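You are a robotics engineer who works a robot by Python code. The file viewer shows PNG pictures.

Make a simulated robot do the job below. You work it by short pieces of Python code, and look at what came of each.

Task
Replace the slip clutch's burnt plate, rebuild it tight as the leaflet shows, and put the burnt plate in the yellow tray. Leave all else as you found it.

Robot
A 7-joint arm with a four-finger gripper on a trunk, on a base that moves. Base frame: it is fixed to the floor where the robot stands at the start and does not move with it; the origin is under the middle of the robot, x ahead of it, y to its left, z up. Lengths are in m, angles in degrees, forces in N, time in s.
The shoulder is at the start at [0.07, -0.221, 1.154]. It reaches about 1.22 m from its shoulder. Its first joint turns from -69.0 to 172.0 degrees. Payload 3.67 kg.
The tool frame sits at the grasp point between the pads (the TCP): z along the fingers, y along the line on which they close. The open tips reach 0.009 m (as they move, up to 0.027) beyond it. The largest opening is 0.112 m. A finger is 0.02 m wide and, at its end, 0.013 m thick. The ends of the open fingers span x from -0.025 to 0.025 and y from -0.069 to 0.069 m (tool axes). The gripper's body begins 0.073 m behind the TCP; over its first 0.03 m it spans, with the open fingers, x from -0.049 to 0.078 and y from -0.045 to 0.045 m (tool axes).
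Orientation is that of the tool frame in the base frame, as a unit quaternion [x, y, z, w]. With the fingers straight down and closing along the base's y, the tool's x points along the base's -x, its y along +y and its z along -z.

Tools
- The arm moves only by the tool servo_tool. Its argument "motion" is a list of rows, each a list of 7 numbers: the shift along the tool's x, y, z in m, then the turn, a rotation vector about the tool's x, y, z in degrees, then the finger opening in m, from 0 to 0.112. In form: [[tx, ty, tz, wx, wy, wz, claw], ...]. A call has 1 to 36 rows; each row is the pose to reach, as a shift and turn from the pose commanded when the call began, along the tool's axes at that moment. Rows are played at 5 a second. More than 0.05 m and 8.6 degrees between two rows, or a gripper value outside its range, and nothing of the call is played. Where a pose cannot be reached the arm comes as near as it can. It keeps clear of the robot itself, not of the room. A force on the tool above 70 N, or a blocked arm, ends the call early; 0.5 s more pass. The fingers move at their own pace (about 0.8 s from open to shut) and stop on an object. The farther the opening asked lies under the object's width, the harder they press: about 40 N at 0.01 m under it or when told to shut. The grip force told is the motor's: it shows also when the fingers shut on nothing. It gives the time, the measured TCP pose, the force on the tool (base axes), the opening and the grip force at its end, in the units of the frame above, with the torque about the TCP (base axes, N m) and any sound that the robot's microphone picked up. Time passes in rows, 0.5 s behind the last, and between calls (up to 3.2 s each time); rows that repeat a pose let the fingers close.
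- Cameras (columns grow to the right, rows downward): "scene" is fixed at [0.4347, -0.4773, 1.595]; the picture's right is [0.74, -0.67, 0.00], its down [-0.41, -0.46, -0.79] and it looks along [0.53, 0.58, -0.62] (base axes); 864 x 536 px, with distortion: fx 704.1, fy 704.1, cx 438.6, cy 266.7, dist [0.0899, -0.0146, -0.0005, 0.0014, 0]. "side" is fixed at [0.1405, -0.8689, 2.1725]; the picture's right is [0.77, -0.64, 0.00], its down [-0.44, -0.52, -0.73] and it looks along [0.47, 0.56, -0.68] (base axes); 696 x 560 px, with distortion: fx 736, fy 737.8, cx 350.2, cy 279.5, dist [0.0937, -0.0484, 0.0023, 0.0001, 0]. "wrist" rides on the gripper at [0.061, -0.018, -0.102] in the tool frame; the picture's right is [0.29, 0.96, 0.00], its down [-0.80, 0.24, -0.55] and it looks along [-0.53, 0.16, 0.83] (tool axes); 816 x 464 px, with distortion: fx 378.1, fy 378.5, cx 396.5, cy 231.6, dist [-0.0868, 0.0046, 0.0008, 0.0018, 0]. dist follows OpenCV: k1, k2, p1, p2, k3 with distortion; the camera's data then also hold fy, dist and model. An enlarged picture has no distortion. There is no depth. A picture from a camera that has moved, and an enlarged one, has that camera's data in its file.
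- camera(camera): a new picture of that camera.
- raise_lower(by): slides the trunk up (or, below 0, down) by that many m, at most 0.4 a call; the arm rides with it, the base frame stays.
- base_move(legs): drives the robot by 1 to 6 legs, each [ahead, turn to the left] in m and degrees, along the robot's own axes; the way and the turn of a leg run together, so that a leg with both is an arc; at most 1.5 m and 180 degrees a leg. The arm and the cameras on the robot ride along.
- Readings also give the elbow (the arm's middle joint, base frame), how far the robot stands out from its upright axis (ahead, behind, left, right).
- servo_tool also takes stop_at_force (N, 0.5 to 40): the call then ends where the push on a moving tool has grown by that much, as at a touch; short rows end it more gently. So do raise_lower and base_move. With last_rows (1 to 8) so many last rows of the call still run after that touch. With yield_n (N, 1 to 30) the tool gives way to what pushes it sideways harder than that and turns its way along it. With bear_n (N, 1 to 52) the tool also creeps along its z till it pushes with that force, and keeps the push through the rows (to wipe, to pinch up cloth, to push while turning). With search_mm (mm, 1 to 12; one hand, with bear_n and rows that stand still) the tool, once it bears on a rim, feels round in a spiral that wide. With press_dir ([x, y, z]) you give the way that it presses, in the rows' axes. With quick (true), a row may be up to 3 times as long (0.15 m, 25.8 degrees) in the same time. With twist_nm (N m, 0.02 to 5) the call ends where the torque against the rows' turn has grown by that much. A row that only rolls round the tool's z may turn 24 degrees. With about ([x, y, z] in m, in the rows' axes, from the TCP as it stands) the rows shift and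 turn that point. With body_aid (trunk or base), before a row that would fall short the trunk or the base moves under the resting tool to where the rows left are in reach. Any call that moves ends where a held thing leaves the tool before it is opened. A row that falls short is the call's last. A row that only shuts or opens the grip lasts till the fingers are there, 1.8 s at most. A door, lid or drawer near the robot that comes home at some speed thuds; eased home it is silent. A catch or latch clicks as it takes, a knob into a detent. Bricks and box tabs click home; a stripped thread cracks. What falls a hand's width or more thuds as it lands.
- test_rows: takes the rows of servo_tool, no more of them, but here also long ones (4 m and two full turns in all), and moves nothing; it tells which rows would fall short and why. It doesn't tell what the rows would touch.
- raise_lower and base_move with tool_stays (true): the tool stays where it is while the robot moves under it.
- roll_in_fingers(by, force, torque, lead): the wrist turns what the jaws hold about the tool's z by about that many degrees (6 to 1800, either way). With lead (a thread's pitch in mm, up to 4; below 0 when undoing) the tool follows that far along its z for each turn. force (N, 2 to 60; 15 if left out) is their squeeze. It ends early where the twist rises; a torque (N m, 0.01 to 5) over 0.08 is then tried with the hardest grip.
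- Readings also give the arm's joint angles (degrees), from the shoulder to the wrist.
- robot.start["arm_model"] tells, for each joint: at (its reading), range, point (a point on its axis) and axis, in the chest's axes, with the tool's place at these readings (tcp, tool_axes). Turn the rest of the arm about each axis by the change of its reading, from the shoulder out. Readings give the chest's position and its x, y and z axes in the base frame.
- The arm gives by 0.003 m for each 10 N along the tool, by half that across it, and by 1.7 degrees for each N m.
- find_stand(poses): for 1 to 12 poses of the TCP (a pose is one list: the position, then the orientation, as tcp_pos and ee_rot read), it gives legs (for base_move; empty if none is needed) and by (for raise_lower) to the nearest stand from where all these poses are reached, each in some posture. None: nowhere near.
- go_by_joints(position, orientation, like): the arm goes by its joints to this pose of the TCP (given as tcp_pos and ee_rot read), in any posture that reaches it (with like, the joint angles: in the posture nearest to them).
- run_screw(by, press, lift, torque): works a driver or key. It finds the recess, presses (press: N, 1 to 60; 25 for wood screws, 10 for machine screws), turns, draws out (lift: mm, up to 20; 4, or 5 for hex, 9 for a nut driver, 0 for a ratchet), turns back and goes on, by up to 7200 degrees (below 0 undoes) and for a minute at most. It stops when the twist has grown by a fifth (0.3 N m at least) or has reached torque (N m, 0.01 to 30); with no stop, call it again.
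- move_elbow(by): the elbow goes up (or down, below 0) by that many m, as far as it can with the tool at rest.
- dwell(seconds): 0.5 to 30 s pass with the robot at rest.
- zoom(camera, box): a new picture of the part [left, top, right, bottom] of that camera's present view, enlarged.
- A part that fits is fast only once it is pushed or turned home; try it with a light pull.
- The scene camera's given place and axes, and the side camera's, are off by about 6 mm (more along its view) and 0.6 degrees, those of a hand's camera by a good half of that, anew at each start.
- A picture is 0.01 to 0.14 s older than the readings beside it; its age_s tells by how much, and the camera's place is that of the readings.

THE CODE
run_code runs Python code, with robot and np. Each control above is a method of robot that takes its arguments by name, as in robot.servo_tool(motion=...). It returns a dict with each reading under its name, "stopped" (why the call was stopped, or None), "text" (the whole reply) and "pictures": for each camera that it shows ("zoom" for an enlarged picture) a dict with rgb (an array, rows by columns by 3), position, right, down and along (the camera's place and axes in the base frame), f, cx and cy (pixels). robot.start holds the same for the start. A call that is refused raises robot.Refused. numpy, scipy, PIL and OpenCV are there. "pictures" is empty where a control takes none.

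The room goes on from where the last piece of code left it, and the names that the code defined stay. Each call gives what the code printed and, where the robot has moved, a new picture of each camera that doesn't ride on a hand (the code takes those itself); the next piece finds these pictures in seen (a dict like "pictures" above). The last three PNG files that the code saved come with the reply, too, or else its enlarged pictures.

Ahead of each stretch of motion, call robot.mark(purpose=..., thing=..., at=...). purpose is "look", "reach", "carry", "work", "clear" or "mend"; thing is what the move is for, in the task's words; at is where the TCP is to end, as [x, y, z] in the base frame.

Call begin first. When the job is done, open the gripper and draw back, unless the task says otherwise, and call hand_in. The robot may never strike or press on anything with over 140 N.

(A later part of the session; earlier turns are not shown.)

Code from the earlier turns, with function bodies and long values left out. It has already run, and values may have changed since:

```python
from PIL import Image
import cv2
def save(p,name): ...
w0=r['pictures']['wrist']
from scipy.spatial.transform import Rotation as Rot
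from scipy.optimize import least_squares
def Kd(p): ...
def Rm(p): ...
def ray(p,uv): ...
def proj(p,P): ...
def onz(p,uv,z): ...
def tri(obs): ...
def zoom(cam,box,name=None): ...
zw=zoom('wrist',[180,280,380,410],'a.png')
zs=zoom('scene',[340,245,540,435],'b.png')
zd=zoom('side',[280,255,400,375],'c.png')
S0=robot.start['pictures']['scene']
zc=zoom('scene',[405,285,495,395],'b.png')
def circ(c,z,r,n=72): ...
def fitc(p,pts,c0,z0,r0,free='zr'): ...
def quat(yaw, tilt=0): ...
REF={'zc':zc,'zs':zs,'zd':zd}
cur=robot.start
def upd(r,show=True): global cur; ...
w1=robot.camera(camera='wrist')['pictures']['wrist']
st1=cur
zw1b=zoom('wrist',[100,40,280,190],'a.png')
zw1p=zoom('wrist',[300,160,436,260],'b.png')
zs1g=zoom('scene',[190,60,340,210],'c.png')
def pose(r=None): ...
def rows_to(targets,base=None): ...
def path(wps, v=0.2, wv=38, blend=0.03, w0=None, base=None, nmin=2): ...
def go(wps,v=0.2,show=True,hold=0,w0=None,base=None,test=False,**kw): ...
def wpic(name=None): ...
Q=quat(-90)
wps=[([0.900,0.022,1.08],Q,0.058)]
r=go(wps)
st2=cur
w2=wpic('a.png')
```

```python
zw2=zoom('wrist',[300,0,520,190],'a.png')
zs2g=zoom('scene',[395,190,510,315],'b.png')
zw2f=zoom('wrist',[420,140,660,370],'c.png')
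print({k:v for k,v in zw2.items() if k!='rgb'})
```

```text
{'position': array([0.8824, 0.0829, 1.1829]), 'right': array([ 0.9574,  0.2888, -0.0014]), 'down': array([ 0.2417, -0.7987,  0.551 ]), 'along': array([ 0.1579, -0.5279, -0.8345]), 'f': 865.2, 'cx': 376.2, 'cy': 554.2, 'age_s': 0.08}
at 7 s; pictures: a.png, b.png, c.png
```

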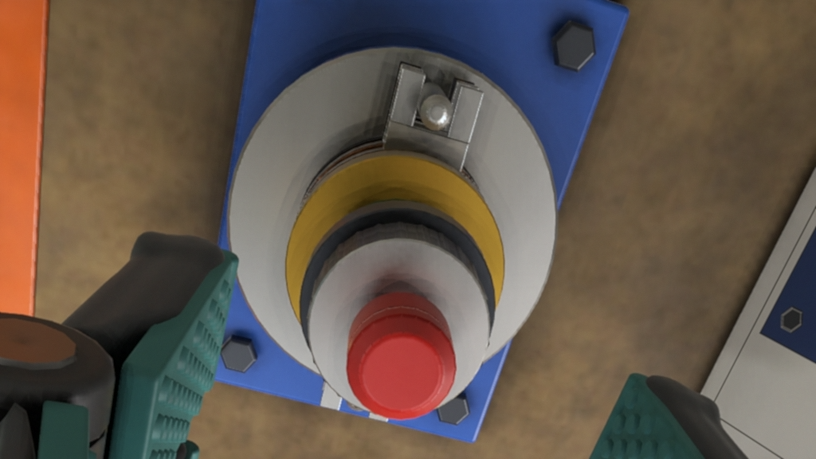

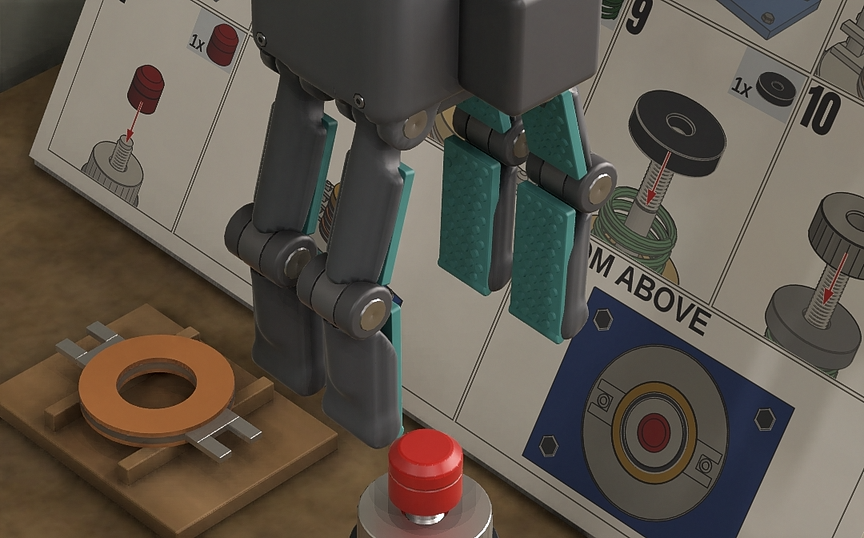

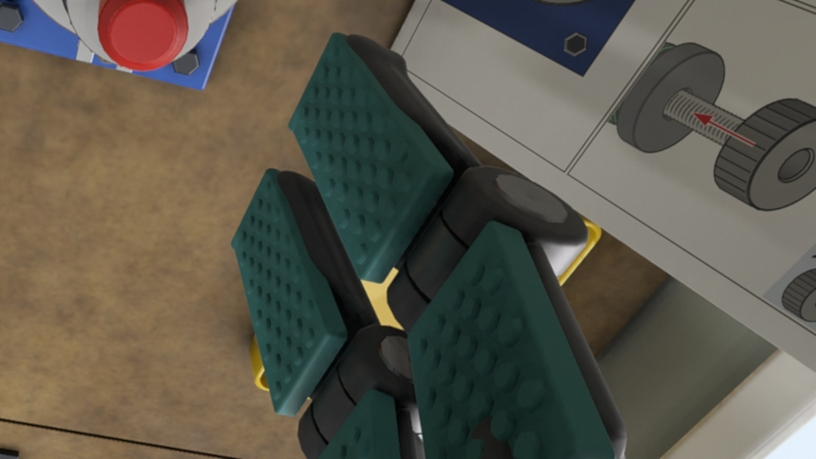

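```python
from PIL import ImageDraw
def sheet(items,name,half=30,k=4,cols=5):
    n=len(items); rows=(n+cols-1)//cols; s=2*half*k
    im=Image.new('RGB',(cols*(s+4),rows*(s+4)),'white')
    for i,(p,uv) in enumerate(items):
        M=np.array([[k,0,s/2-0.5-k*uv[0]],[0,k,s/2-0.5-k*uv[1]]],float)
        c=cv2.warpAffine(p['rgb'],M,(s,s),flags=cv2.INTER_CUBIC)
        c=(255*(c/255.)**0.65).astype(np.uint8)
        t=Image.fromarray(c); d=ImageDraw.Draw(t)
        d.line([(s/2-8,s/2),(s/2+8,s/2)],fill='magenta'); d.line([(s/2,s/2-8),(s/2,s/2+8)],fill='magenta')
        d.text((2,2),f'{i} {uv}',fill='yellow')
        im.paste(t,((i%cols)*(s+4),(i//cols)*(s+4)))
    im.save(name)
items=[(zw,(246,97)),(zw1b,(215,93)),(zw1b,(586,191)),(zw1b,(579,399)),(zw2,(574,45)),(zw2,(237,355)),(zw2,(452,410)),(zs,(314.5,337)),(zs,(489,477)),(zs,(609,384)),(zd,(269,355)),(zd,(431,493)),(zd,(552,409)),(zw2,(402,371)),(zw2,(436,112))]
sheet(items,'a.png')
zw2l=zoom('wrist',[240,80,380,240],'b.png')
zw2r=zoom('wrist',[440,140,580,280],'c.png')
```

```text
at 7 s; pictures: a.png, b.png, c.png
```

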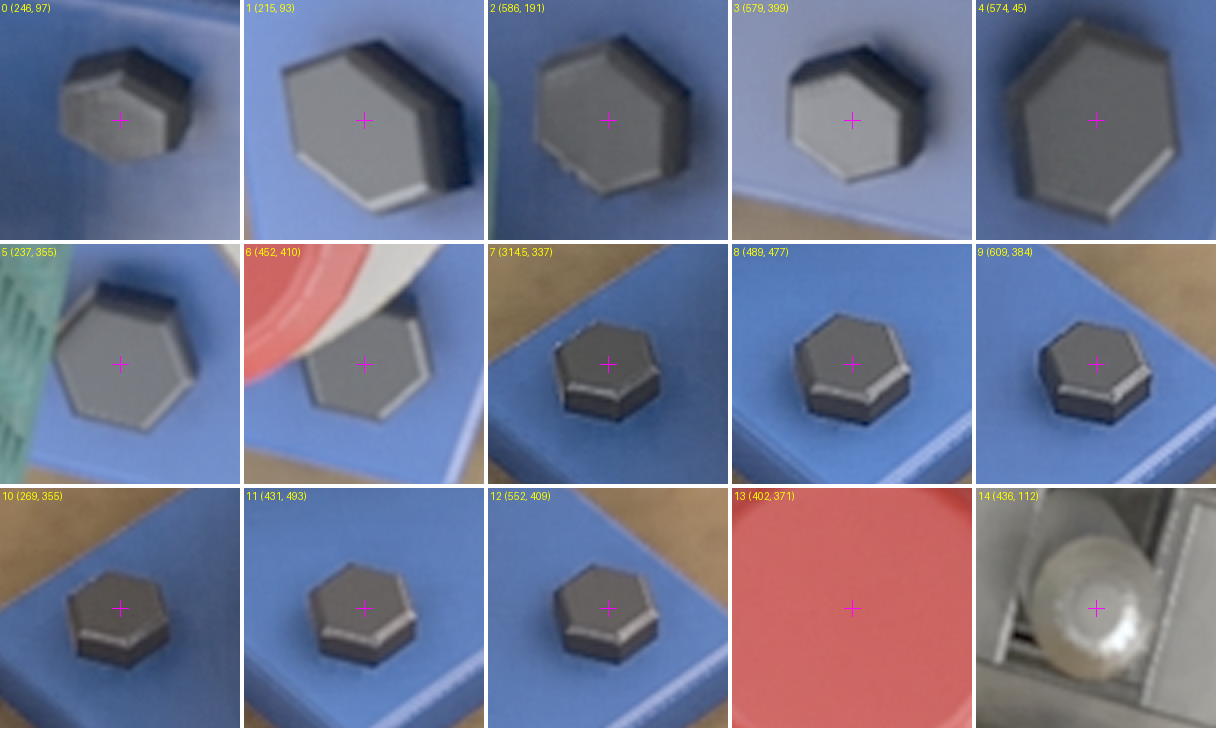

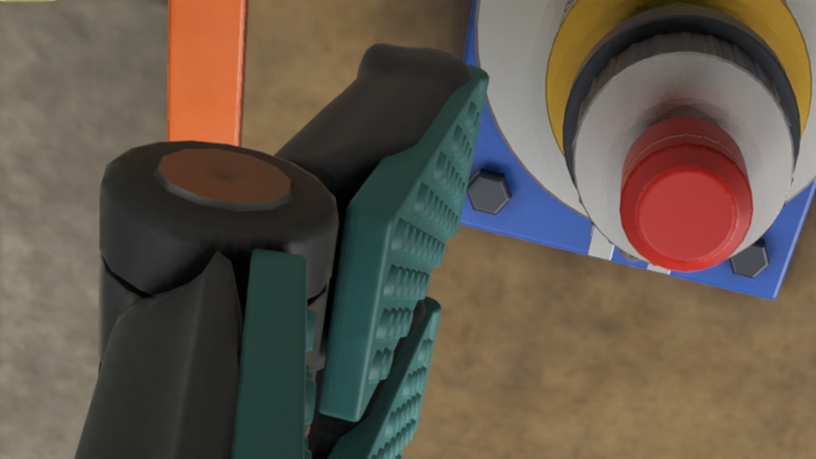

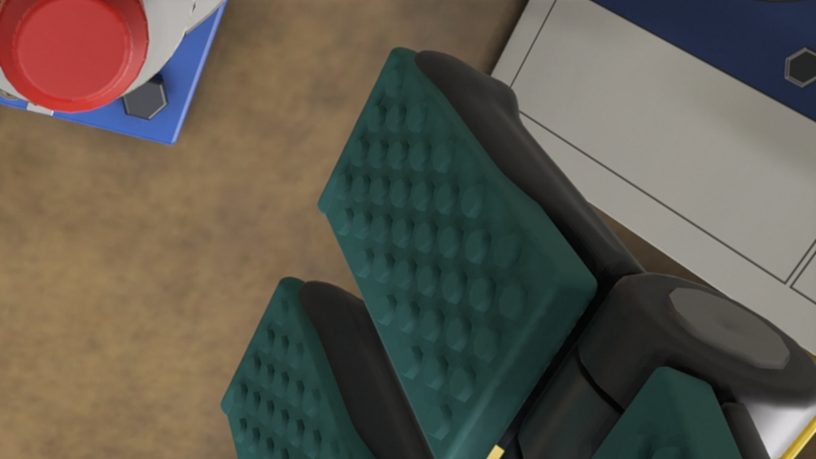

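```python
st0=robot.start
def corr(p,kind,c,st=None):
    q=dict(p); R=Rm(p).T; U,_,Vt=np.linalg.svd(R); R=U@Vt
    q['position']=np.array(p['position'])+R@c[:3]
    R2=R@Rot.from_rotvec(c[3:6]).as_matrix()
    q['right'],q['down'],q['along']=R2.T
    return q
# tool pose from the wrist camera's data (finer than ee_rot)
Rw0=Rm(w2).T; p2,R2_=pose(st2)
OBS=[ # (kind,pic,uv,name,sigma px)
('w',zw,(244.3,97.3),'bNL',2),('w',zw1b,(213.3,95.7),'bNR',1.5),('w',zw1b,(584,192),'bNL',1.5),('w',zw1b,(577.3,400.5),'bFL',1.5),
('w',zw2,(575,46.7),'bFL',1.5),('w',zw2,(237.5,356),'bNR',1.5),('w',zw2,(452.7,410),'bFR',1.5),
('s',zs,(314,334.5),'bNL',1),('s',zs,(488.5,474),'bNR',1),('s',zs,(608.5,381.5),'bFR',1),
('d',zd,(268.5,353.7),'bNL',1),('d',zd,(430.3,490.7),'bNR',1),('d',zd,(551.3,406.7),'bFR',1),
('w',zw2,(402,371),'cap',2),('s',zc,(437,44),'cap',1.5),('d',zd,(410.5,181),'cap',1.5),
('w',zw,(547,318),'new',2),('w',zw1p,(385.5,267),'new',2),('s',zs,(285.5,98),'new',1),('d',zd,(243.5,104),'new',1)]
FO=[('w',zw2r,(394,49),st2,(.025,1,0),4),('w',zw2r,(318,207),st2,(.005,1,0),4),('w',zw2r,(283,279),st2,(-.005,1,0),4),('w',zw2r,(221,406),st2,(-.025,1,0),4),
('w',zw2l,(488,74),st2,(.025,-1,0),4),('w',zw2l,(440,303),st2,(-.005,-1,0),4),
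('w',w1,(595,197),st1,(.025,1,1),1.5),('w',w1,(565,243),st1,(.005,1,1),1.5),('w',w1,(548,268),st1,(-.005,1,1),1.5),('w',w1,(524,304),st1,(-.025,1,1),1.5),('w',zw1b,(557,180),st1,(.025,-1,1),4),('w',w1,(228,186),st1,(-.005,-1,1),1.5),
('s',zs2g,(440,264),st2,(.025,1,0),3),('s',zs2g,(487,295),st2,(.005,1,0),3),('s',zs2g,(510,312),st2,(-.005,1,0),3),('s',zs2g,(560,343),st2,(-.025,1,0),3),
('s',zs1g,(318,365),st1,(.025,1,1),3),('s',zs1g,(369,346),st1,(.005,1,1),3),('s',zs1g,(392,336),st1,(-.005,1,1),3),('s',zs1g,(443,318),st1,(-.025,1,1),3)]
def unpack(x):
    C={'w':x[0:6],'s':x[6:12],'d':x[12:18]}
    cx,cy,zb,a,b,th,zcap=x[18:25]; Rz=Rot.from_euler('z',th)
    P={n:np.array([cx,cy,zb])+Rz.apply([sx*a,sy*b,0]) for n,sx,sy in [('bNL',-1,1),('bNR',-1,-1),('bFR',1,-1),('bFL',1,1)]}
    P['cap']=np.array([cx,cy,zcap]); P['new']=x[25:28]
    return C,P,x[28:30],x[30]
def resid(x,verbose=False):
    C,P,zt,dy=unpack(x); r=[]
    for k,p,uv,n,s in OBS:
        e=(proj(corr(p,k,C[k]),P[n])[0]-uv); r+=list(e/s)
        if verbose: print(k,n,np.round(e,1))
    for k,p,uv,st,(fx,sy,i),s in FO:
        pp,RR=pose(st); X=pp+RR.apply([fx,sy*(st['grip_width']/2+dy),zt[i]])
        e=(proj(corr(p,k,C[k]),X)[0]-uv); r+=list(e/s)
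        if verbose: print(k,fx,sy,i,np.round(e,1))
    r+=list(C['w'][:3]/0.003)+list(C['w'][3:]/0.006)
    for k in 'sd': r+=list(C[k][:3]/0.006)+list(C[k][3:]/0.01)
    r+=[dy/0.001]
    return np.array(r)
x0=np.r_[np.zeros(18),0.9,0.02,0.875,0.041,0.061,0,1.015,0.96,0.23,0.885,0.022,0.009,0]
s=least_squares(resid,x0,x_scale=0.001); resid(s.x,True)
C,P,zt,dy=unpack(s.x); print(C,P,zt,dy,s.x[18:25],np.degrees(s.x[23]),sep='\n')
sd=np.sqrt(np.diag(np.linalg.inv(s.jac.T@s.jac))); print(sd[18:])
```

```text
w bNL [-1.3 -0.1]
w bNR [0.  0.8]
w bNL [0.1 0.5]
w bFL [-0. -0.]
w bFL [ 1.3 -0.6]
w bNR [-0.1 -0.9]
w bFR [ 0.6 -0.7]
s bNL [0.1 0.2]
s bNR [ 0.3 -0.3]
s bFR [0.2 0.5]
d bNL [-0.1 -0.2]
d bNR [-0.1 -0.1]
d bFR [0.3 0.1]
w cap [-2.9  1.4]
s cap [-0.5  0.4]
d cap [-0.2  0.2]
w new [-0.7 -0.8]
w new [-0.  1.]
s new [-0.3 -0. ]
d new [-0.   0.2]
w 0.025 1 0 [ 4.8 -2.3]
w 0.005 1 0 [ 2.7 -0.6]
w -0.005 1 0 [ 3.  -1.6]
w -0.025 1 0 [ 2.8 -1.3]
w 0.025 -1 0 [ 1.2 -3.4]
w -0.005 -1 0 [ 1.6 -1.6]
w 0.025 1 1 [-1.4 -0.7]
w 0.005 1 1 [-2.6  2. ]
w -0.005 1 1 [ 0.3 -1.3]
w -0.025 1 1 [-1.2  1.4]
w 0.025 -1 1 [-0.6  4.1]
w -0.005 -1 1 [-0.4  0.6]
s 0.025 1 0 [-0.6 -0.7]
s 0.005 1 0 [-0.8 -0.7]
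s -0.005 1 0 [ 0.1 -1.9]
s -0.025 1 0 [-1.1 -0.7]
s 0.025 1 1 [ 0.5 -0.2]
s 0.005 1 1 [ 0.3 -0.3]
s -0.005 1 1 [2.2 0.4]
s -0.025 1 1 [0.3 0. ]
{'w': array([-0.0015,  0.0007,  0.001 ,  0.0032, -0.0026,  0.0008]), 's': array([-0.0018, -0.007 ,  0.0041,  0.0006, -0.001 , -0.0022]), 'd': array([ 0.0001,  0.    ,  0.0004, -0.0033,  0.002 , -0.0009])}
{'bNL': array([0.8604, 0.0816, 0.8813]), 'bNR': array([ 0.8642, -0.04  ,  0.8813]), 'bFR': array([ 0.946 , -0.0374,  0.8813]), 'bFL': array([0.9422, 0.0841, 0.8813]), 'cap': array([0.9032, 0.0221, 1.0212]), 'new': array([0.9606, 0.2286, 0.8882])}
[0.0195 0.0036]
0.0004162748264921575
[0.9032 0.0221 0.8813 0.0409 0.0608 0.0314 1.0212]
1.797180860994222
[0.0003 0.0003 0.003  0.0002 0.0002 0.0027 0.0028 0.0009 0.0007 0.0033 0.0027 0.0027 0.0002]
at 7 s; pictures: none, as the robot has not moved
```

```python
def resid2(x): return np.r_[resid(x),(x[29]-0.0085)/0.0007]
s=least_squares(resid2,s.x,x_scale=0.001)
C,P,zt,dy=unpack(s.x); print(C,P,zt,dy,s.x[18:25],np.degrees(s.x[23]),s.cost,sep='\n')
cw=lambda p:corr(p,'w',C['w']); cs=lambda p:corr(p,'s',C['s']); cd=lambda p:corr(p,'d',C['d'])
ax=P['cap'][:2].copy(); zcc=cs(zc)
for nm,pts_,z0,r0 in [('flange top',[(254,352),(433,481),(613,362),(300,441),(560,447)],0.9,0.05),('brass top',[(328,242),(434,317),(541,242),(360,296),(510,296)],0.94,0.03),('brass bot',[(329,265),(434,340),(360,318)],0.94,0.03),('seat top',[(349,157),(435,216),(521,157),(380,203)],0.97,0.024),('seat bot',[(350,177),(435,237),(521,177)],0.97,0.024),('nut top',[(360,114),(436,165),(513,114),(390,154)],0.99,0.02),('cap top',[(406,44),(437,64),(468,44),(437,24)],1.02,0.01),('cap bot',[(396,95),(437,122),(479,95)],1.0,0.01),('burnt bot',[(330,348),(434,421),(360,399)],0.9,0.03),('f3 bot',[(329,287),(434,359),(360,338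)],0.92,0.03),('f2 bot',[(329,318),(434,392),(360,370)],0.92,0.03)]:
    print(nm,fitc(zcc,pts_,ax,z0,r0))
pin,_=tri([(cw(zw2),(436,112)),(zcc,(335,183))]); print('pin+',pin,_, pin[:2]-ax)
print('pin-',onz(zcc,(537,328),pin[2]))
print('wood',tri([(cw(zw1p),(635,153)),(cs(zs),(174,104))]))
print('table corner',tri([(cw(w1),(613,92)),(cs(S0),(206,284))]))
```

```text
{'w': array([-0.0015, -0.0018,  0.0047,  0.0036, -0.0021,  0.0009]), 's': array([-0.002 , -0.0046,  0.0065, -0.0008, -0.0008, -0.0022]), 'd': array([-0.0001,  0.0007,  0.0012, -0.0049,  0.0021, -0.0007])}
{'bNL': array([0.8604, 0.0816, 0.8764]), 'bNR': array([ 0.8642, -0.04  ,  0.8764]), 'bFR': array([ 0.9461, -0.0375,  0.8764]), 'bFL': array([0.9423, 0.0842, 0.8764]), 'cap': array([0.9033, 0.0221, 1.0166]), 'new': array([0.9607, 0.2288, 0.8831])}
[0.0241 0.0082]
0.00044895706818174784
[0.9033 0.0221 0.8764 0.041  0.0609 0.0316 1.0166]
1.8107436877766494
14.195641494328134
flange top ({'z': np.float64(0.906), 'r': np.float64(0.0499)}, array([-0.6 , -0.53,  0.39,  0.28,  0.46]))
brass top ({'z': np.float64(0.9467), 'r': np.float64(0.0288)}, array([-0.31, -0.07,  0.26, -0.02,  0.15]))
brass bot ({'z': np.float64(0.9377), 'r': np.float64(0.0283)}, array([ 0.01,  0.03, -0.05]))
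seat top ({'z': np.float64(0.9774), 'r': np.float64(0.0228)}, array([-0.08, -0.12,  0.05,  0.15]))
seat bot ({'z': np.float64(0.9701), 'r': np.float64(0.0227)}, array([-0.29,  0.01,  0.28]))
nut top ({'z': np.float64(0.993), 'r': np.float64(0.02)}, array([-0.26,  0.1 ,  0.27, -0.1 ]))
cap top ({'z': np.float64(1.0168), 'r': np.float64(0.008)}, array([-0.09, -0.03,  0.14, -0.03]))
cap bot ({'z': np.float64(0.9995), 'r': np.float64(0.0108)}, array([-0.46,  0.03,  0.44]))
burnt bot ({'z': np.float64(0.9067), 'r': np.float64(0.0282)}, array([-0., -0.,  0.]))
f3 bot ({'z': np.float64(0.9306), 'r': np.float64(0.0284)}, array([-0.03, -0.09,  0.12]))
f2 bot ({'z': np.float64(0.9181), 'r': np.float64(0.0284)}, array([ 0.01,  0.03, -0.05]))
pin+ [0.902  0.061  0.9421] [np.float64(8.595729555139289e-05), np.float64(8.59572955514565e-05)] [-0.0013  0.0389]
pin- [ 0.9046 -0.0169  0.9421]
wood (array([0.9203, 0.2819, 0.8677]), [np.float64(0.0008724934747435416), np.float64(0.0008724934747437443)])
table corner (array([0.7519, 0.4415, 0.8582]), [np.float64(0.00011480280499649868), np.float64(0.00011480280499657659)])
at 7 s; pictures: none, as the robot has not moved
```

```python
YAW=-88.1; Q=quat(YAW)
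def A(z,dx=0,dy=0): return [ax[0]+dx,ax[1]+dy,z]
def grip(w,n=2,show=True,**kw):
    return upd(robot.servo_tool(motion=[[0,0,0,0,0,0,w]]*n,**kw),show)
robot.mark(purpose='reach',thing='red cap',at=A(1.028))
go([(A(1.05),Q,0.036),(A(1.028),Q,0.036)],v=[0.1,0.06])
w3=wpic('a.png'); st3=cur
zs3=zoom('scene',[400,250,505,360],'b.png')
```

```text
t 8.1 p [0.9024, 0.0216, 1.0268] eul [ -0.08  -0.08 -88.06] F [0.7, 0.7, -0.4] T [-0.02, 0.02, -0.01] w 0.0366 ff 0.0 stop None
at 8 s; pictures: scene, side, a.png, b.png
```

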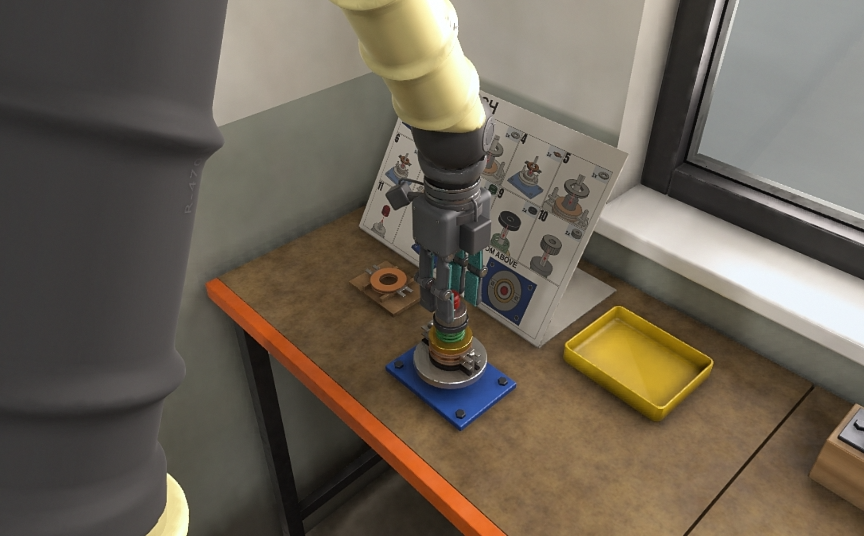

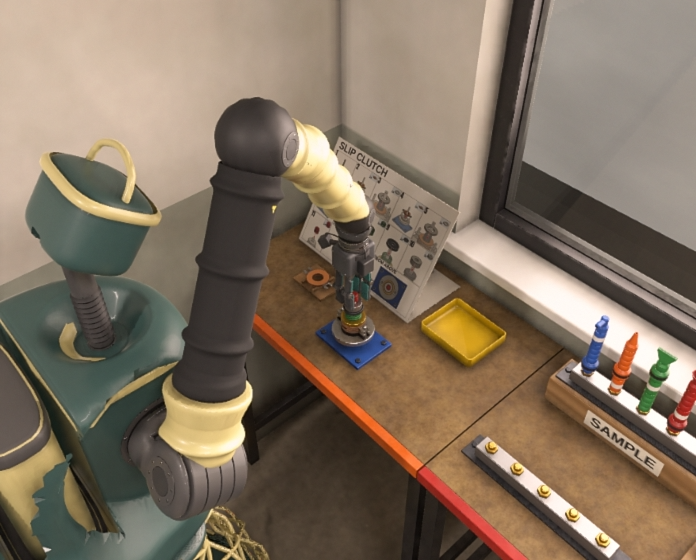

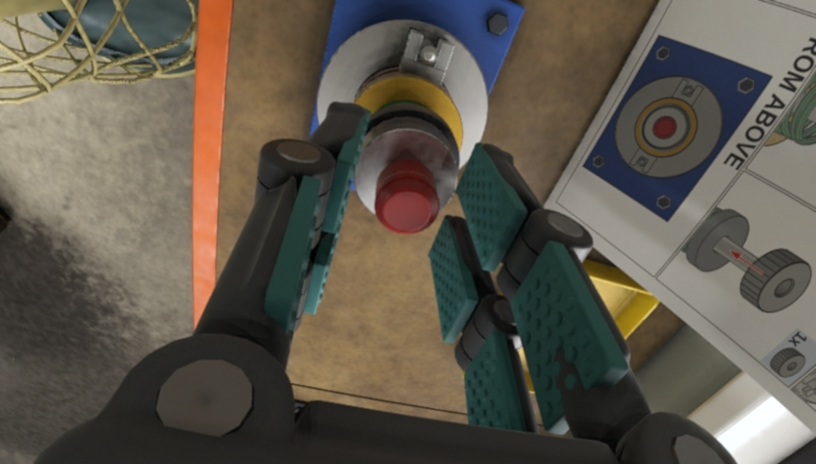

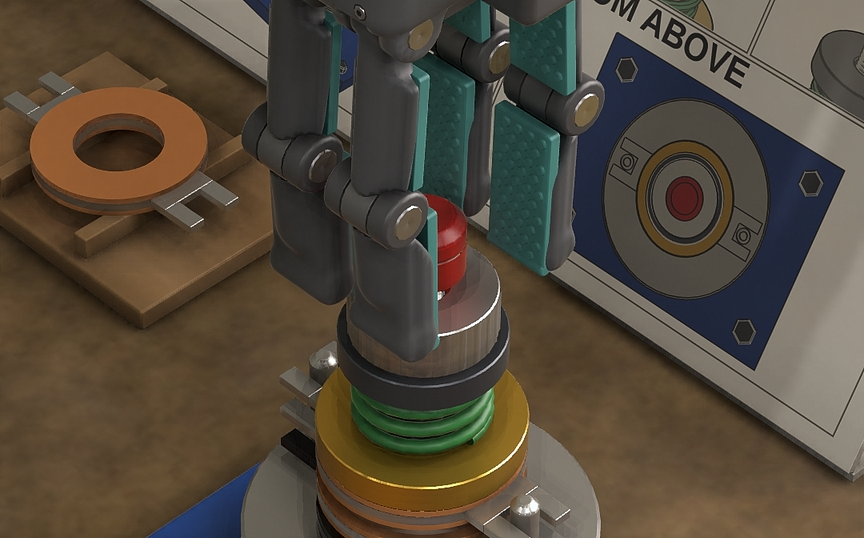

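```python
from scipy.ndimage import map_coordinates, gaussian_filter1d
def edges(p,c,z,r,angs,span=0.002,n=41,sig=1.2):
    img=p['rgb'].astype(float); out=[]
    for a in np.radians(angs):
        rr=r+np.linspace(-span,span,n); X=np.c_[c[0]+rr*np.cos(a),c[1]+rr*np.sin(a),np.full(n,z)]
        uv=proj(p,X)
        if uv.min()<1 or uv[:,0].max()>img.shape[1]-2 or uv[:,1].max()>img.shape[0]-2: continue
        v=np.array([map_coordinates(img[...,k],[uv[:,1],uv[:,0]],order=1) for k in range(3)])
        g=np.linalg.norm(gaussian_filter1d(v,sig,axis=1,order=1),axis=0); i=int(np.argmax(g[2:-2]))+2
        out.append(uv[i])
    return np.array(out)
def fite(p,c,z,r,angs,free='xy',span=0.002,it=2):
    d=dict(x=c[0],y=c[1],z=z,r=r)
    for k in range(it):
        E=edges(p,[d['x'],d['y']],d['z'],d['r'],angs,span if k==0 else min(span,0.0008))
        rs=[ray(p,uv) for uv in E]; O=rs[0][0]; V=np.array([v for _,v in rs])
        def res(x):
            e=dict(d); e.update(zip(free,x)); X=O+V*((e['z']-O[2])/V[:,2])[:,None]
            return np.hypot(X[:,0]-e['x'],X[:,1]-e['y'])-e['r']
        s=least_squares(res,[d[f] for f in free],x_scale=0.001,loss='cauchy',f_scale=0.0002); d.update(zip(free,s.x))
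    d['mad']=float(np.median(np.abs(s.fun))); d['E']=E
    return d
def fmt(d): return ' '.join(f'{k}={d[k]:.4f}' for k in 'xyzr')+f" mad={d['mad']*1000:.2f}mm n={len(d['E'])}"
def draw(p,name,circles=(),pts=(),gamma=0.8):
    im=Image.fromarray((255*(p['rgb']/255.)**gamma).astype(np.uint8)); d=ImageDraw.Draw(im)
    for c,z,r in circles:
        for uv in proj(p,circ(c,z,r,90)): d.point(tuple(uv),fill='cyan'); d.point((uv[0]+1,uv[1]),fill='cyan')
    for E in pts:
        for uv in E: d.ellipse([uv[0]-1,uv[1]-1,uv[0]+1,uv[1]+1],fill='magenta')
    im.save(name)
zw3=cw(zoom('wrist',[300,5,520,255]))
f1=fite(zw3,ax,0.906,0.05,np.r_[np.arange(-40,65,4),np.arange(110,200,4)],'xyr'); print(fmt(f1))
f2=fite(zw3,ax,0.9465,0.0288,np.arange(10,130,4),'xy'); print(fmt(f2))
f3=fite(zw3,ax,1.0168,0.008,np.arange(0,360,10),'xyr',span=0.001); print(fmt(f3))
draw(zw3,'a.png',[(ax,0.906,0.05),(ax,0.9465,0.0288),(ax,0.993,0.02),(ax,1.0168,0.008)],[f1['E'],f2['E'],f3['E']])
z2=cw(zw2)
print(fmt(fite(z2,ax,0.906,0.05,np.r_[np.arange(-40,65,4),np.arange(110,200,4)],'xyr')))
print(fmt(fite(z2,ax,0.9465,0.0288,np.arange(10,170,4),'xy')))
print(fmt(fite(z2,ax,1.0168,0.008,np.arange(0,360,10),'xyr',span=0.001)))
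```

```text
x=0.9036 y=0.0223 z=0.9060 r=0.0491 mad=0.30mm n=50
x=0.9033 y=0.0232 z=0.9465 r=0.0288 mad=0.21mm n=30
x=0.9043 y=0.0218 z=1.0168 r=0.0076 mad=0.08mm n=36
x=0.9033 y=0.0216 z=0.9060 r=0.0491 mad=0.10mm n=50
x=0.9024 y=0.0232 z=0.9465 r=0.0288 mad=0.26mm n=40
x=0.9036 y=0.0219 z=1.0168 r=0.0075 mad=0.13mm n=36
at 8 s; pictures: a.png
```

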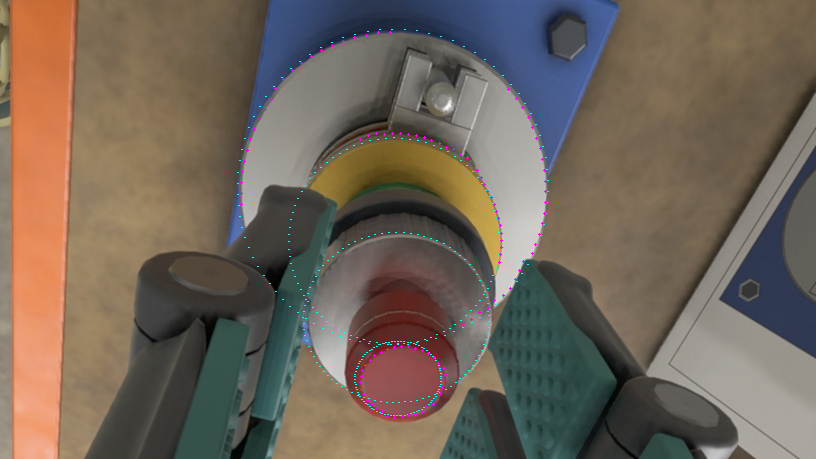

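```python
ax=np.array([0.9036,0.0220])
def seq(targets,show=True,base=None,**kw):
    return upd(robot.servo_tool(motion=rows_to(targets,base),**kw),show)
seq([(A(1.0275),Q,0.028),(A(1.0275),Q,0.011),(A(1.0275),Q,0.011),(A(1.0275),Q,0.011)])
robot.mark(purpose='work',thing='red cap',at=A(1.05))
p,R=pose()
r=seq([(p+[0,0,dz],R,0.011) for dz in (0.001,0.002,0.003,0.0045,0.006,0.008,0.010,0.013,0.016,0.02)],stop_at_force=25)
print(r['text'])
wpic('a.png'); zoom('scene',[400,250,505,360],'b.png');
```

```text
t 9.1 p [0.9044, 0.0232, 1.0266] eul [ -0.16  -0.16 -88.05] F [-1.2, -1.4, 0.5] T [-0.04, 0.06, -0.03] w 0.0196 ff 32.0 stop None
t 11.5 p [0.9018, 0.022, 1.0469] eul [ -0.08  -0.08 -88.06] F [-0.6, 0.7, 0.3] T [0.03, -0.01, 0.0] w 0.0196 ff 32.4 stop None
t: 11.5
tcp_pos: [0.9018, 0.022, 1.0469]
ee_rot: [0.695, 0.719, -0.001, 0.0]
contact_force: [-0.6, 0.7, 0.3]
wrist_torque: [0.03, -0.01, 0.0]
grip_width: 0.0196
finger_force: 32.4
joint angles: [157.7, -9.5, 23.1, 115.9, -0.7, -40.0, 113.4]
elbow: [0.5969, -0.1226, 1.6132]
joints allow a turn about the tool's z of: [20.0, -340.0]
trunk travel left (down, up): [-0.602, 0.238]
robot x, y, heading: [0.304, -0.0021, 0.1]
stands out: [0.667, 0.28, 0.3, 0.3]
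chest position: [0.3022, 0.0014, 1.1534]
chest axes: [[1.0, 0.0, 0.0], [0.0, 1.0, 0.0001], [0.0, -0.0001, 1.0]]
heard: pop
at 12 s; pictures: scene, side, a.png, b.png
```

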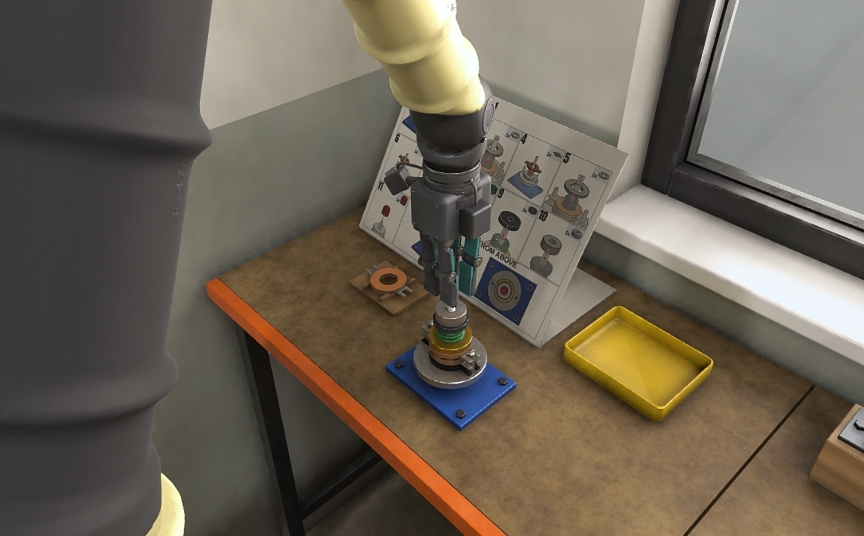

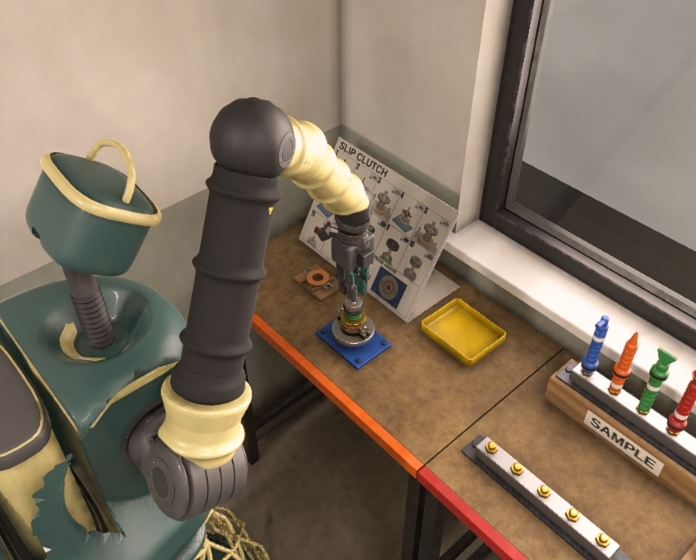

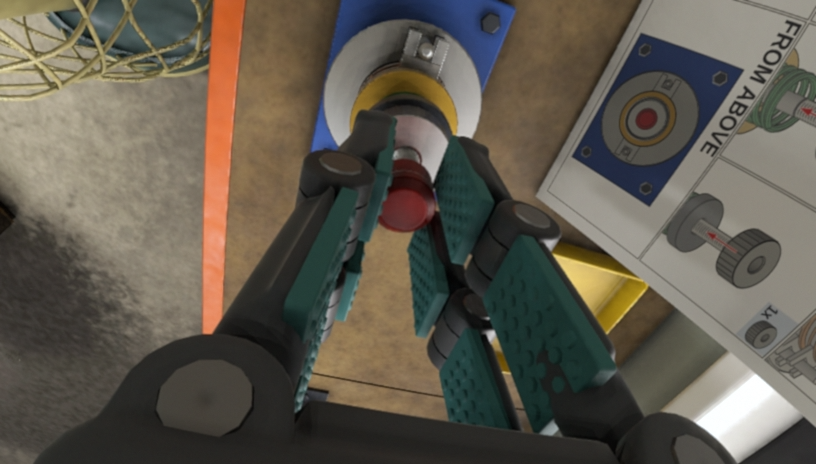

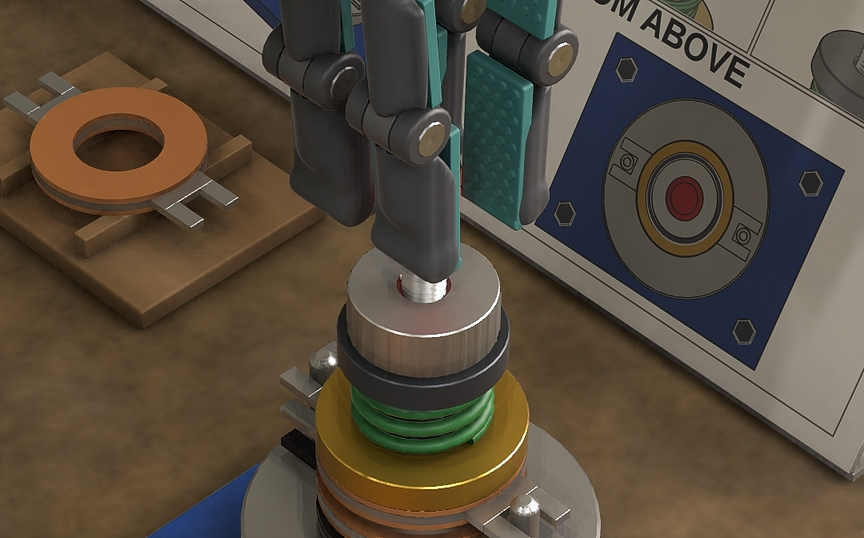

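```python
w4=wpic(); st4=cur
for w,st in [(w0,st0),(w1,st1),(w2,st2),(w3,st3),(w4,st4)]:
    p,R=pose(st); print(R.inv().apply(np.array(w['position'])-p), st['chest position'], st['robot x, y, heading'])
zw4=cw(zoom('wrist',[300,5,520,255]))
f1=fite(zw4,ax,0.906,0.0491,np.r_[np.arange(-20,65,4),np.arange(110,180,4)],'xy',span=0.003); print(fmt(f1))
draw(zw4,'a.png',[(ax,0.906,0.0491)],[f1['E']])
r=robot.camera(camera='wrist'); print(r.keys()); print(r['text'])
AM=robot.start['arm_model']
def fk(st):
    q=np.array(st['joint angles'])-np.array(AM['at']); p=np.array(AM['tcp']); R=Rot.identity()
    for i in range(6,-1,-1):
        a=np.array(AM['axis'][i]); Ri=Rot.from_rotvec(a/np.linalg.norm(a)*np.radians(q[i])); o=np.array(AM['point'][i]); p=o+Ri.apply(p-o)
    return p
for st in (st0,st1,st2,st3,st4): print(fk(st), np.array(st['tcp_pos'])-fk(st))
```

```text
[ 0.0611 -0.0182 -0.1017] [0.0006, 0.0005, 1.1533] [-0.0026, -0.0013, -0.0]
[ 0.0621 -0.0192 -0.1021] [0.3034, -0.0003, 1.1535] [0.3042, -0.0021, 0.1]
[ 0.0617 -0.0191 -0.1021] [0.3038, -0.0002, 1.153] [0.304, -0.0021, 0.1]
[ 0.0612 -0.0185 -0.1023] [0.3026, 0.0013, 1.1535] [0.3039, -0.0021, 0.1]
[ 0.0619 -0.0182 -0.1026] [0.3022, 0.0014, 1.1534] [0.304, -0.0021, 0.1]
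x=0.9037 y=0.0224 z=0.9060 r=0.0491 mad=0.23mm n=40
dict_keys(['stopped', 'text', 'taken', 'pictures'])
taken
[0.4907 0.2212 0.0018] [-0.0005  0.0004  1.1543]
[0.4903 0.2217 0.0017] [0.3031 0.0003 1.1543]
[ 0.5975  0.0223 -0.0725] [ 0.3039 -0.0007  1.153 ]
[ 0.5992  0.0212 -0.1274] [0.3032 0.0004 1.1542]
[ 0.5984  0.0226 -0.1062] [ 0.3034 -0.0006  1.1531]
at 12 s; pictures: a.png
```

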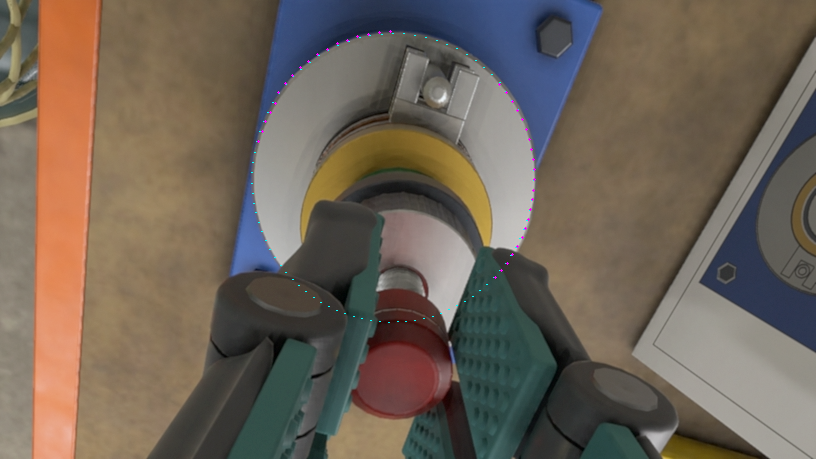

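```python
OFF=np.array([0.0614,-0.0184,-0.1021])
_Rc=[]
for w,st in [(w0,st0),(w1,st1),(w2,st2),(w3,st3),(w4,st4)]:
    _Rc.append(pose(st)[1].inv()*Rot.from_matrix(Rm(w).T))
RC=Rot.concatenate(_Rc).mean()
def tp(w=None):
    # tool pose from the wrist camera's reported place
    w=w or wpic(); R=Rot.from_matrix(Rm(w).T)*RC.inv()
    return np.array(w['position'])-R.apply(OFF),R
def eul(R): return np.round((R*Rot.from_quat([0,1,0,0]).inv()).as_euler('xyz',degrees=True),2)
def here():
    p,R=tp(); print('  tool',p,eul(R)); return p,R
def down(d,step,w,f=3,show=True,**kw):
    n=int(np.ceil(d/step-1e-9))
    return upd(robot.servo_tool(motion=[[0,0,min(d,step*(i+1)),0,0,0,w] for i in range(n)],stop_at_force=f,**kw),show)
SP={'cap':(0.995,-0.08),'nut':(0.992,-0.137),'seat':(0.992,-0.205),'spring':(0.992,-0.27),'brass':(0.908,-0.26),'f3':(0.828,-0.225),'s2':(0.912,-0.188),'f2':(0.828,-0.115),'s1':(0.912,-0.118)}
b=here()
x,y=SP['cap']
robot.mark(purpose='carry',thing='red cap',at=[x,y,0.887])
go([([0.915,0.008,1.056],Q,0.011),([0.96,-0.045,1.05],Q,0.011),([x,y,0.97],Q,0.011),([x,y,0.895],Q,0.011)],v=[0.12,0.18,0.18,0.13],w0=0.011,base=b)
here()
r=down(0.016,0.001,0.011,f=3)
here(); wpic('a.png');
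```

```text
tool [0.9021 0.0225 1.0473] [ -0.1   -0.07 -88.  ]
t 14.1 p [0.997, -0.0803, 0.8942] eul [ -0.    -0.16 -88.38] F [0.2, 0.1, -0.5] T [0.0, -0.02, 0.0] w 0.0196 ff 31.7 stop None
  tool [ 0.9968 -0.0806  0.8972] [  0.05  -0.11 -88.44]
t 16.2 p [0.9969, -0.0805, 0.8887] eul [ -0.    -0.16 -88.38] F [0.1, 1.2, 0.5] T [0.0, 0.04, -0.04] w 0.0196 ff 31.9 stop stopped in row 8: the force on the tool changed by as much as was asked; the commanded pose now lies on the row's line, as far along as the tool got
  tool [ 0.9968 -0.0805  0.8893] [  0.13  -0.09 -88.5 ]
at 16 s; pictures: scene, side, a.png
```

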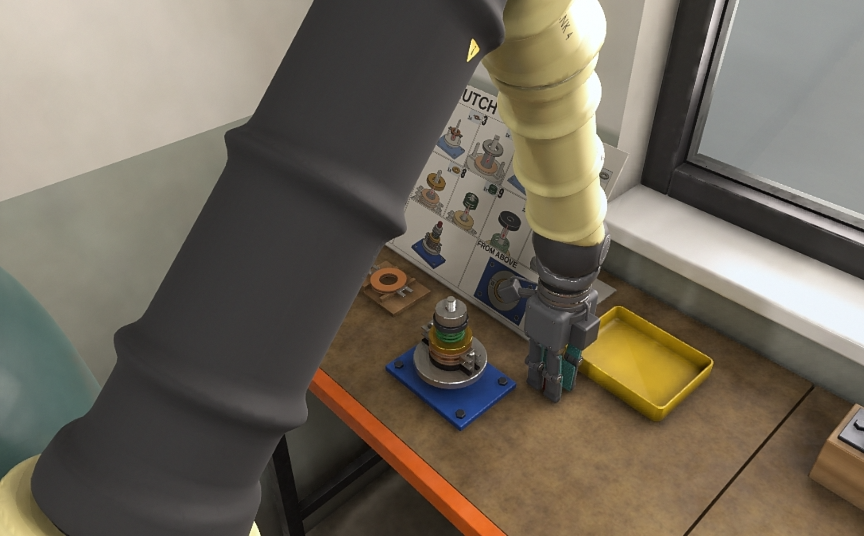

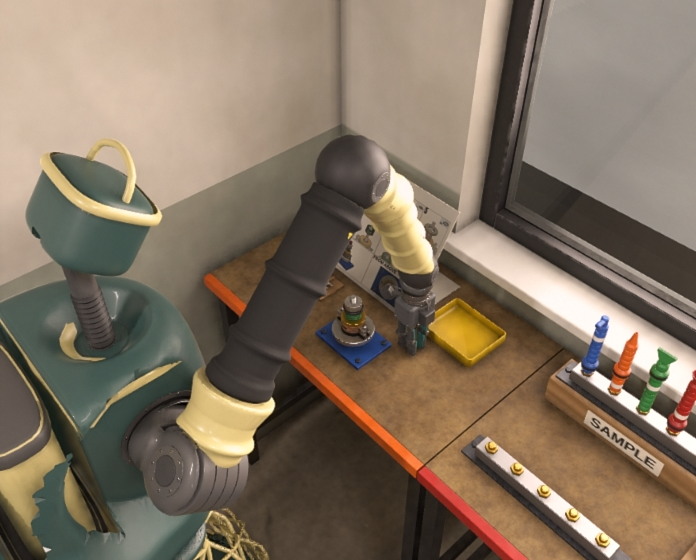

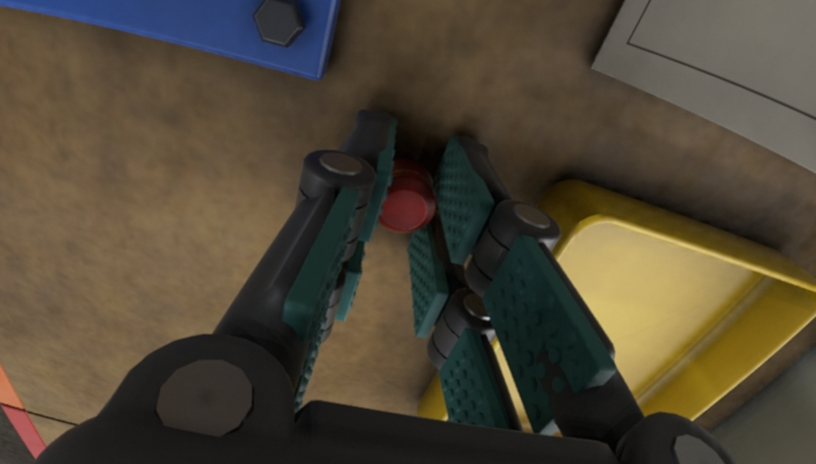

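```python
zsh=zoom('scene',[425,285,480,335],'b.png')
PL={}
b=here(); PL['cap']=b
p=b[0]
robot.mark(purpose='clear',thing='red cap',at=list(p+[0,0,0.05]))
seq([(p,b[1],0.034),(p,b[1],0.034),(p+[0,0,0.003],b[1],0.034)],base=b)
b=(p+[0,0,0.003],b[1])
robot.mark(purpose='reach',thing='knurled nut',at=A(1.0065))
go([(p+[0,0,0.07],Q,0.036),([0.96,-0.045,1.05],Q,0.05),(A(1.058),Q,0.054),(A(1.035),Q,0.054)],v=[0.13,0.18,0.16,0.08],base=b,w0=0.034)
here(); w5=wpic('a.png')
zw5=cw(zoom('wrist',[300,5,520,255],'c.png'))
```

```text
tool [ 0.9968 -0.0805  0.8893] [  0.13  -0.09 -88.5 ]
t 17.3 p [0.9984, -0.0803, 0.8925] eul [ -0.    -0.16 -88.38] F [0.0, 0.4, 0.4] T [-0.07, -0.01, -0.04] w 0.0336 ff 0.1 stop None
t 20.1 p [0.9029, 0.0209, 1.0363] eul [  0.     0.16 -87.89] F [-0.7, -0.1, -1.0] T [0.0, -0.01, 0.01] w 0.0529 ff 0.0 stop None
  tool [0.9039 0.0198 1.038 ] [ -0.12   0.07 -87.97]
at 20 s; pictures: scene, side, b.png, a.png, c.png
```

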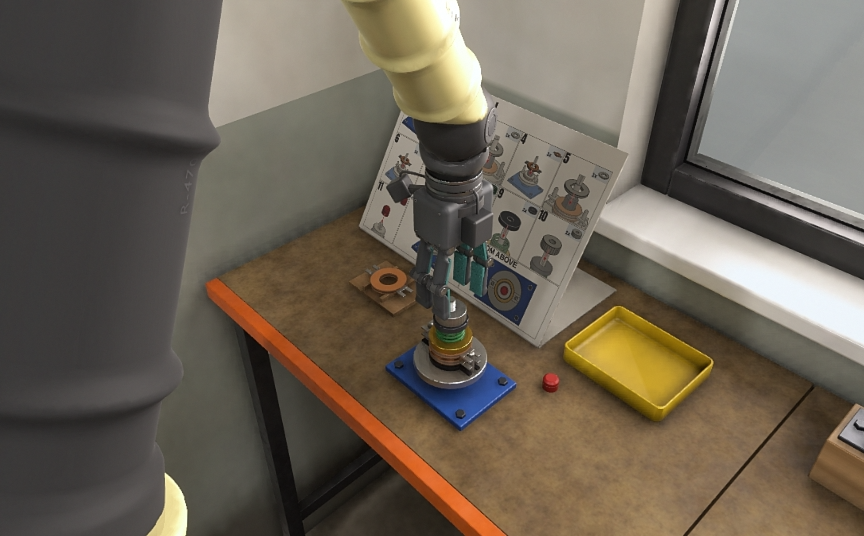

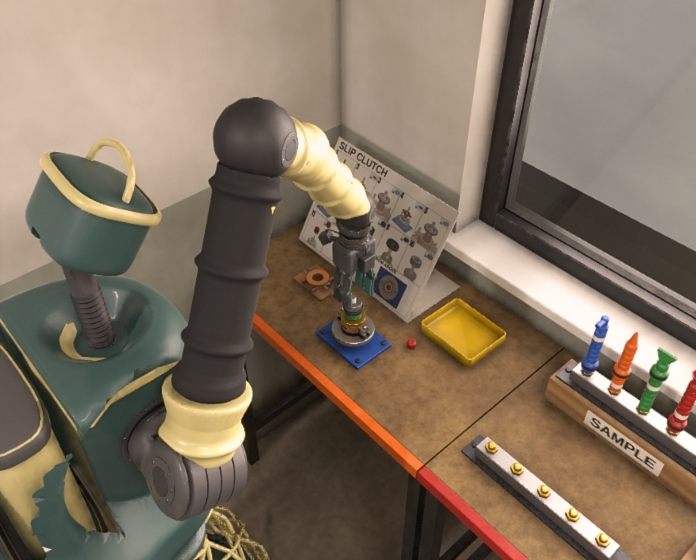

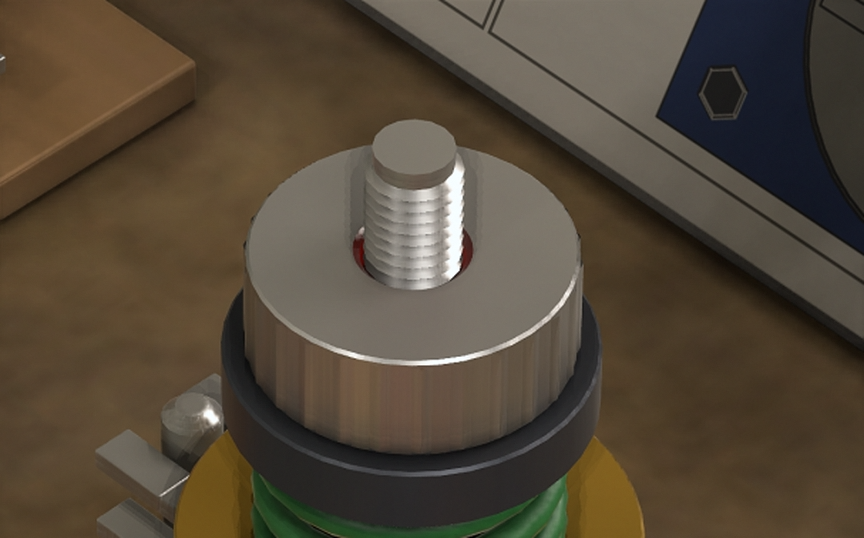

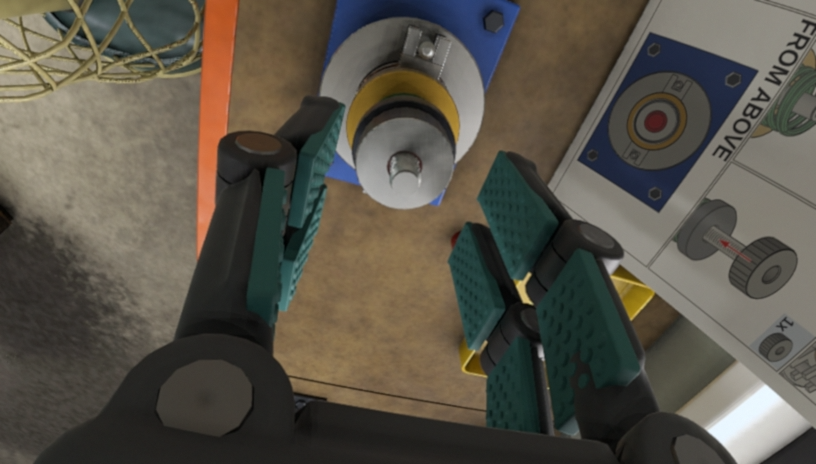

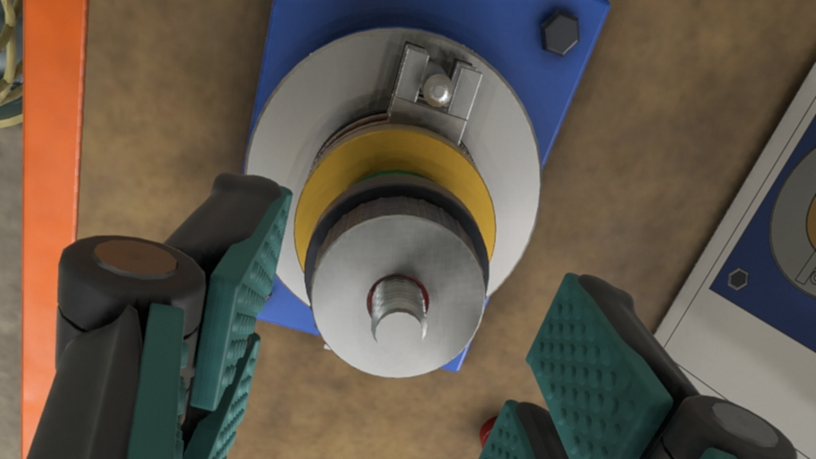

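```python
here(); print(w5['position'],zw5['position'])
print(fmt(fite(zw5,ax,0.906,0.0491,np.r_[np.arange(-40,65,4),np.arange(110,170,4)],'xy',span=0.003)))
print(fmt(fite(zw5,ax,0.906,0.0491,np.r_[np.arange(-40,65,4),np.arange(110,170,4)],'xyz',span=0.003)))
f=fite(zw5,ax,0.993,0.02,np.arange(0,360,6),'xyr',span=0.002);print(fmt(f))
g=fite(zw5,ax,1.0107,0.005,np.arange(0,360,10),'xyr',span=0.001);print(fmt(g))
zshc=cs(zsh)
print(fmt(fite(zshc,ax,0.993,0.02,np.arange(0,360,6),'xyr',span=0.001)))
print(fmt(fite(zshc,ax,1.0107,0.005,np.arange(0,360,6),'zr',span=0.001)))
print(fmt(fite(zshc,ax,0.993,0.02,np.arange(0,360,6),'zr',span=0.001)))
print('shaft top',tri([(zw5,(399,335)),(zshc,(414,148))]))
print('nut top',tri([(zw5,(398.5,296)),(zshc,(413,250))]))
print('pin',tri([(zw5,(438,91)),(zshc,(191,402))]))
print('bolt',onz(zw5,(561,34),0.8764),P['bFL'])
draw(zw5,'a.png',[],[f['E'],g['E']])
REF['zsh']=zsh
```

```text
tool [0.9039 0.0198 1.038 ] [ -0.12   0.07 -87.97]
[0.8835 0.0804 1.1402] [0.8824 0.0789 1.1353]
x=0.9051 y=0.0207 z=0.9060 r=0.0491 mad=0.15mm n=42
x=0.9040 y=0.0211 z=0.9101 r=0.0491 mad=0.15mm n=42
x=0.9052 y=0.0211 z=0.9930 r=0.0199 mad=0.07mm n=60
x=0.9048 y=0.0217 z=1.0107 r=0.0049 mad=0.06mm n=36
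x=0.9029 y=0.0216 z=0.9930 r=0.0199 mad=0.05mm n=60
x=0.9036 y=0.0220 z=1.0098 r=0.0051 mad=0.32mm n=60
x=0.9036 y=0.0220 z=0.9924 r=0.0200 mad=0.16mm n=60
shaft top (array([0.9042, 0.0214, 1.0094]), [np.float64(0.0011725816463736855), np.float64(0.0011725816463739815)])
nut top (array([0.9045, 0.0224, 0.9921]), [np.float64(0.0005561269282307706), np.float64(0.0005561269282308201)])
pin (array([0.9028, 0.0604, 0.9423]), [np.float64(0.0009123853756916883), np.float64(0.0009123853756919556)])
bolt [0.9437 0.083  0.8764] [0.9423 0.0842 0.8764]
at 20 s; pictures: a.png
```

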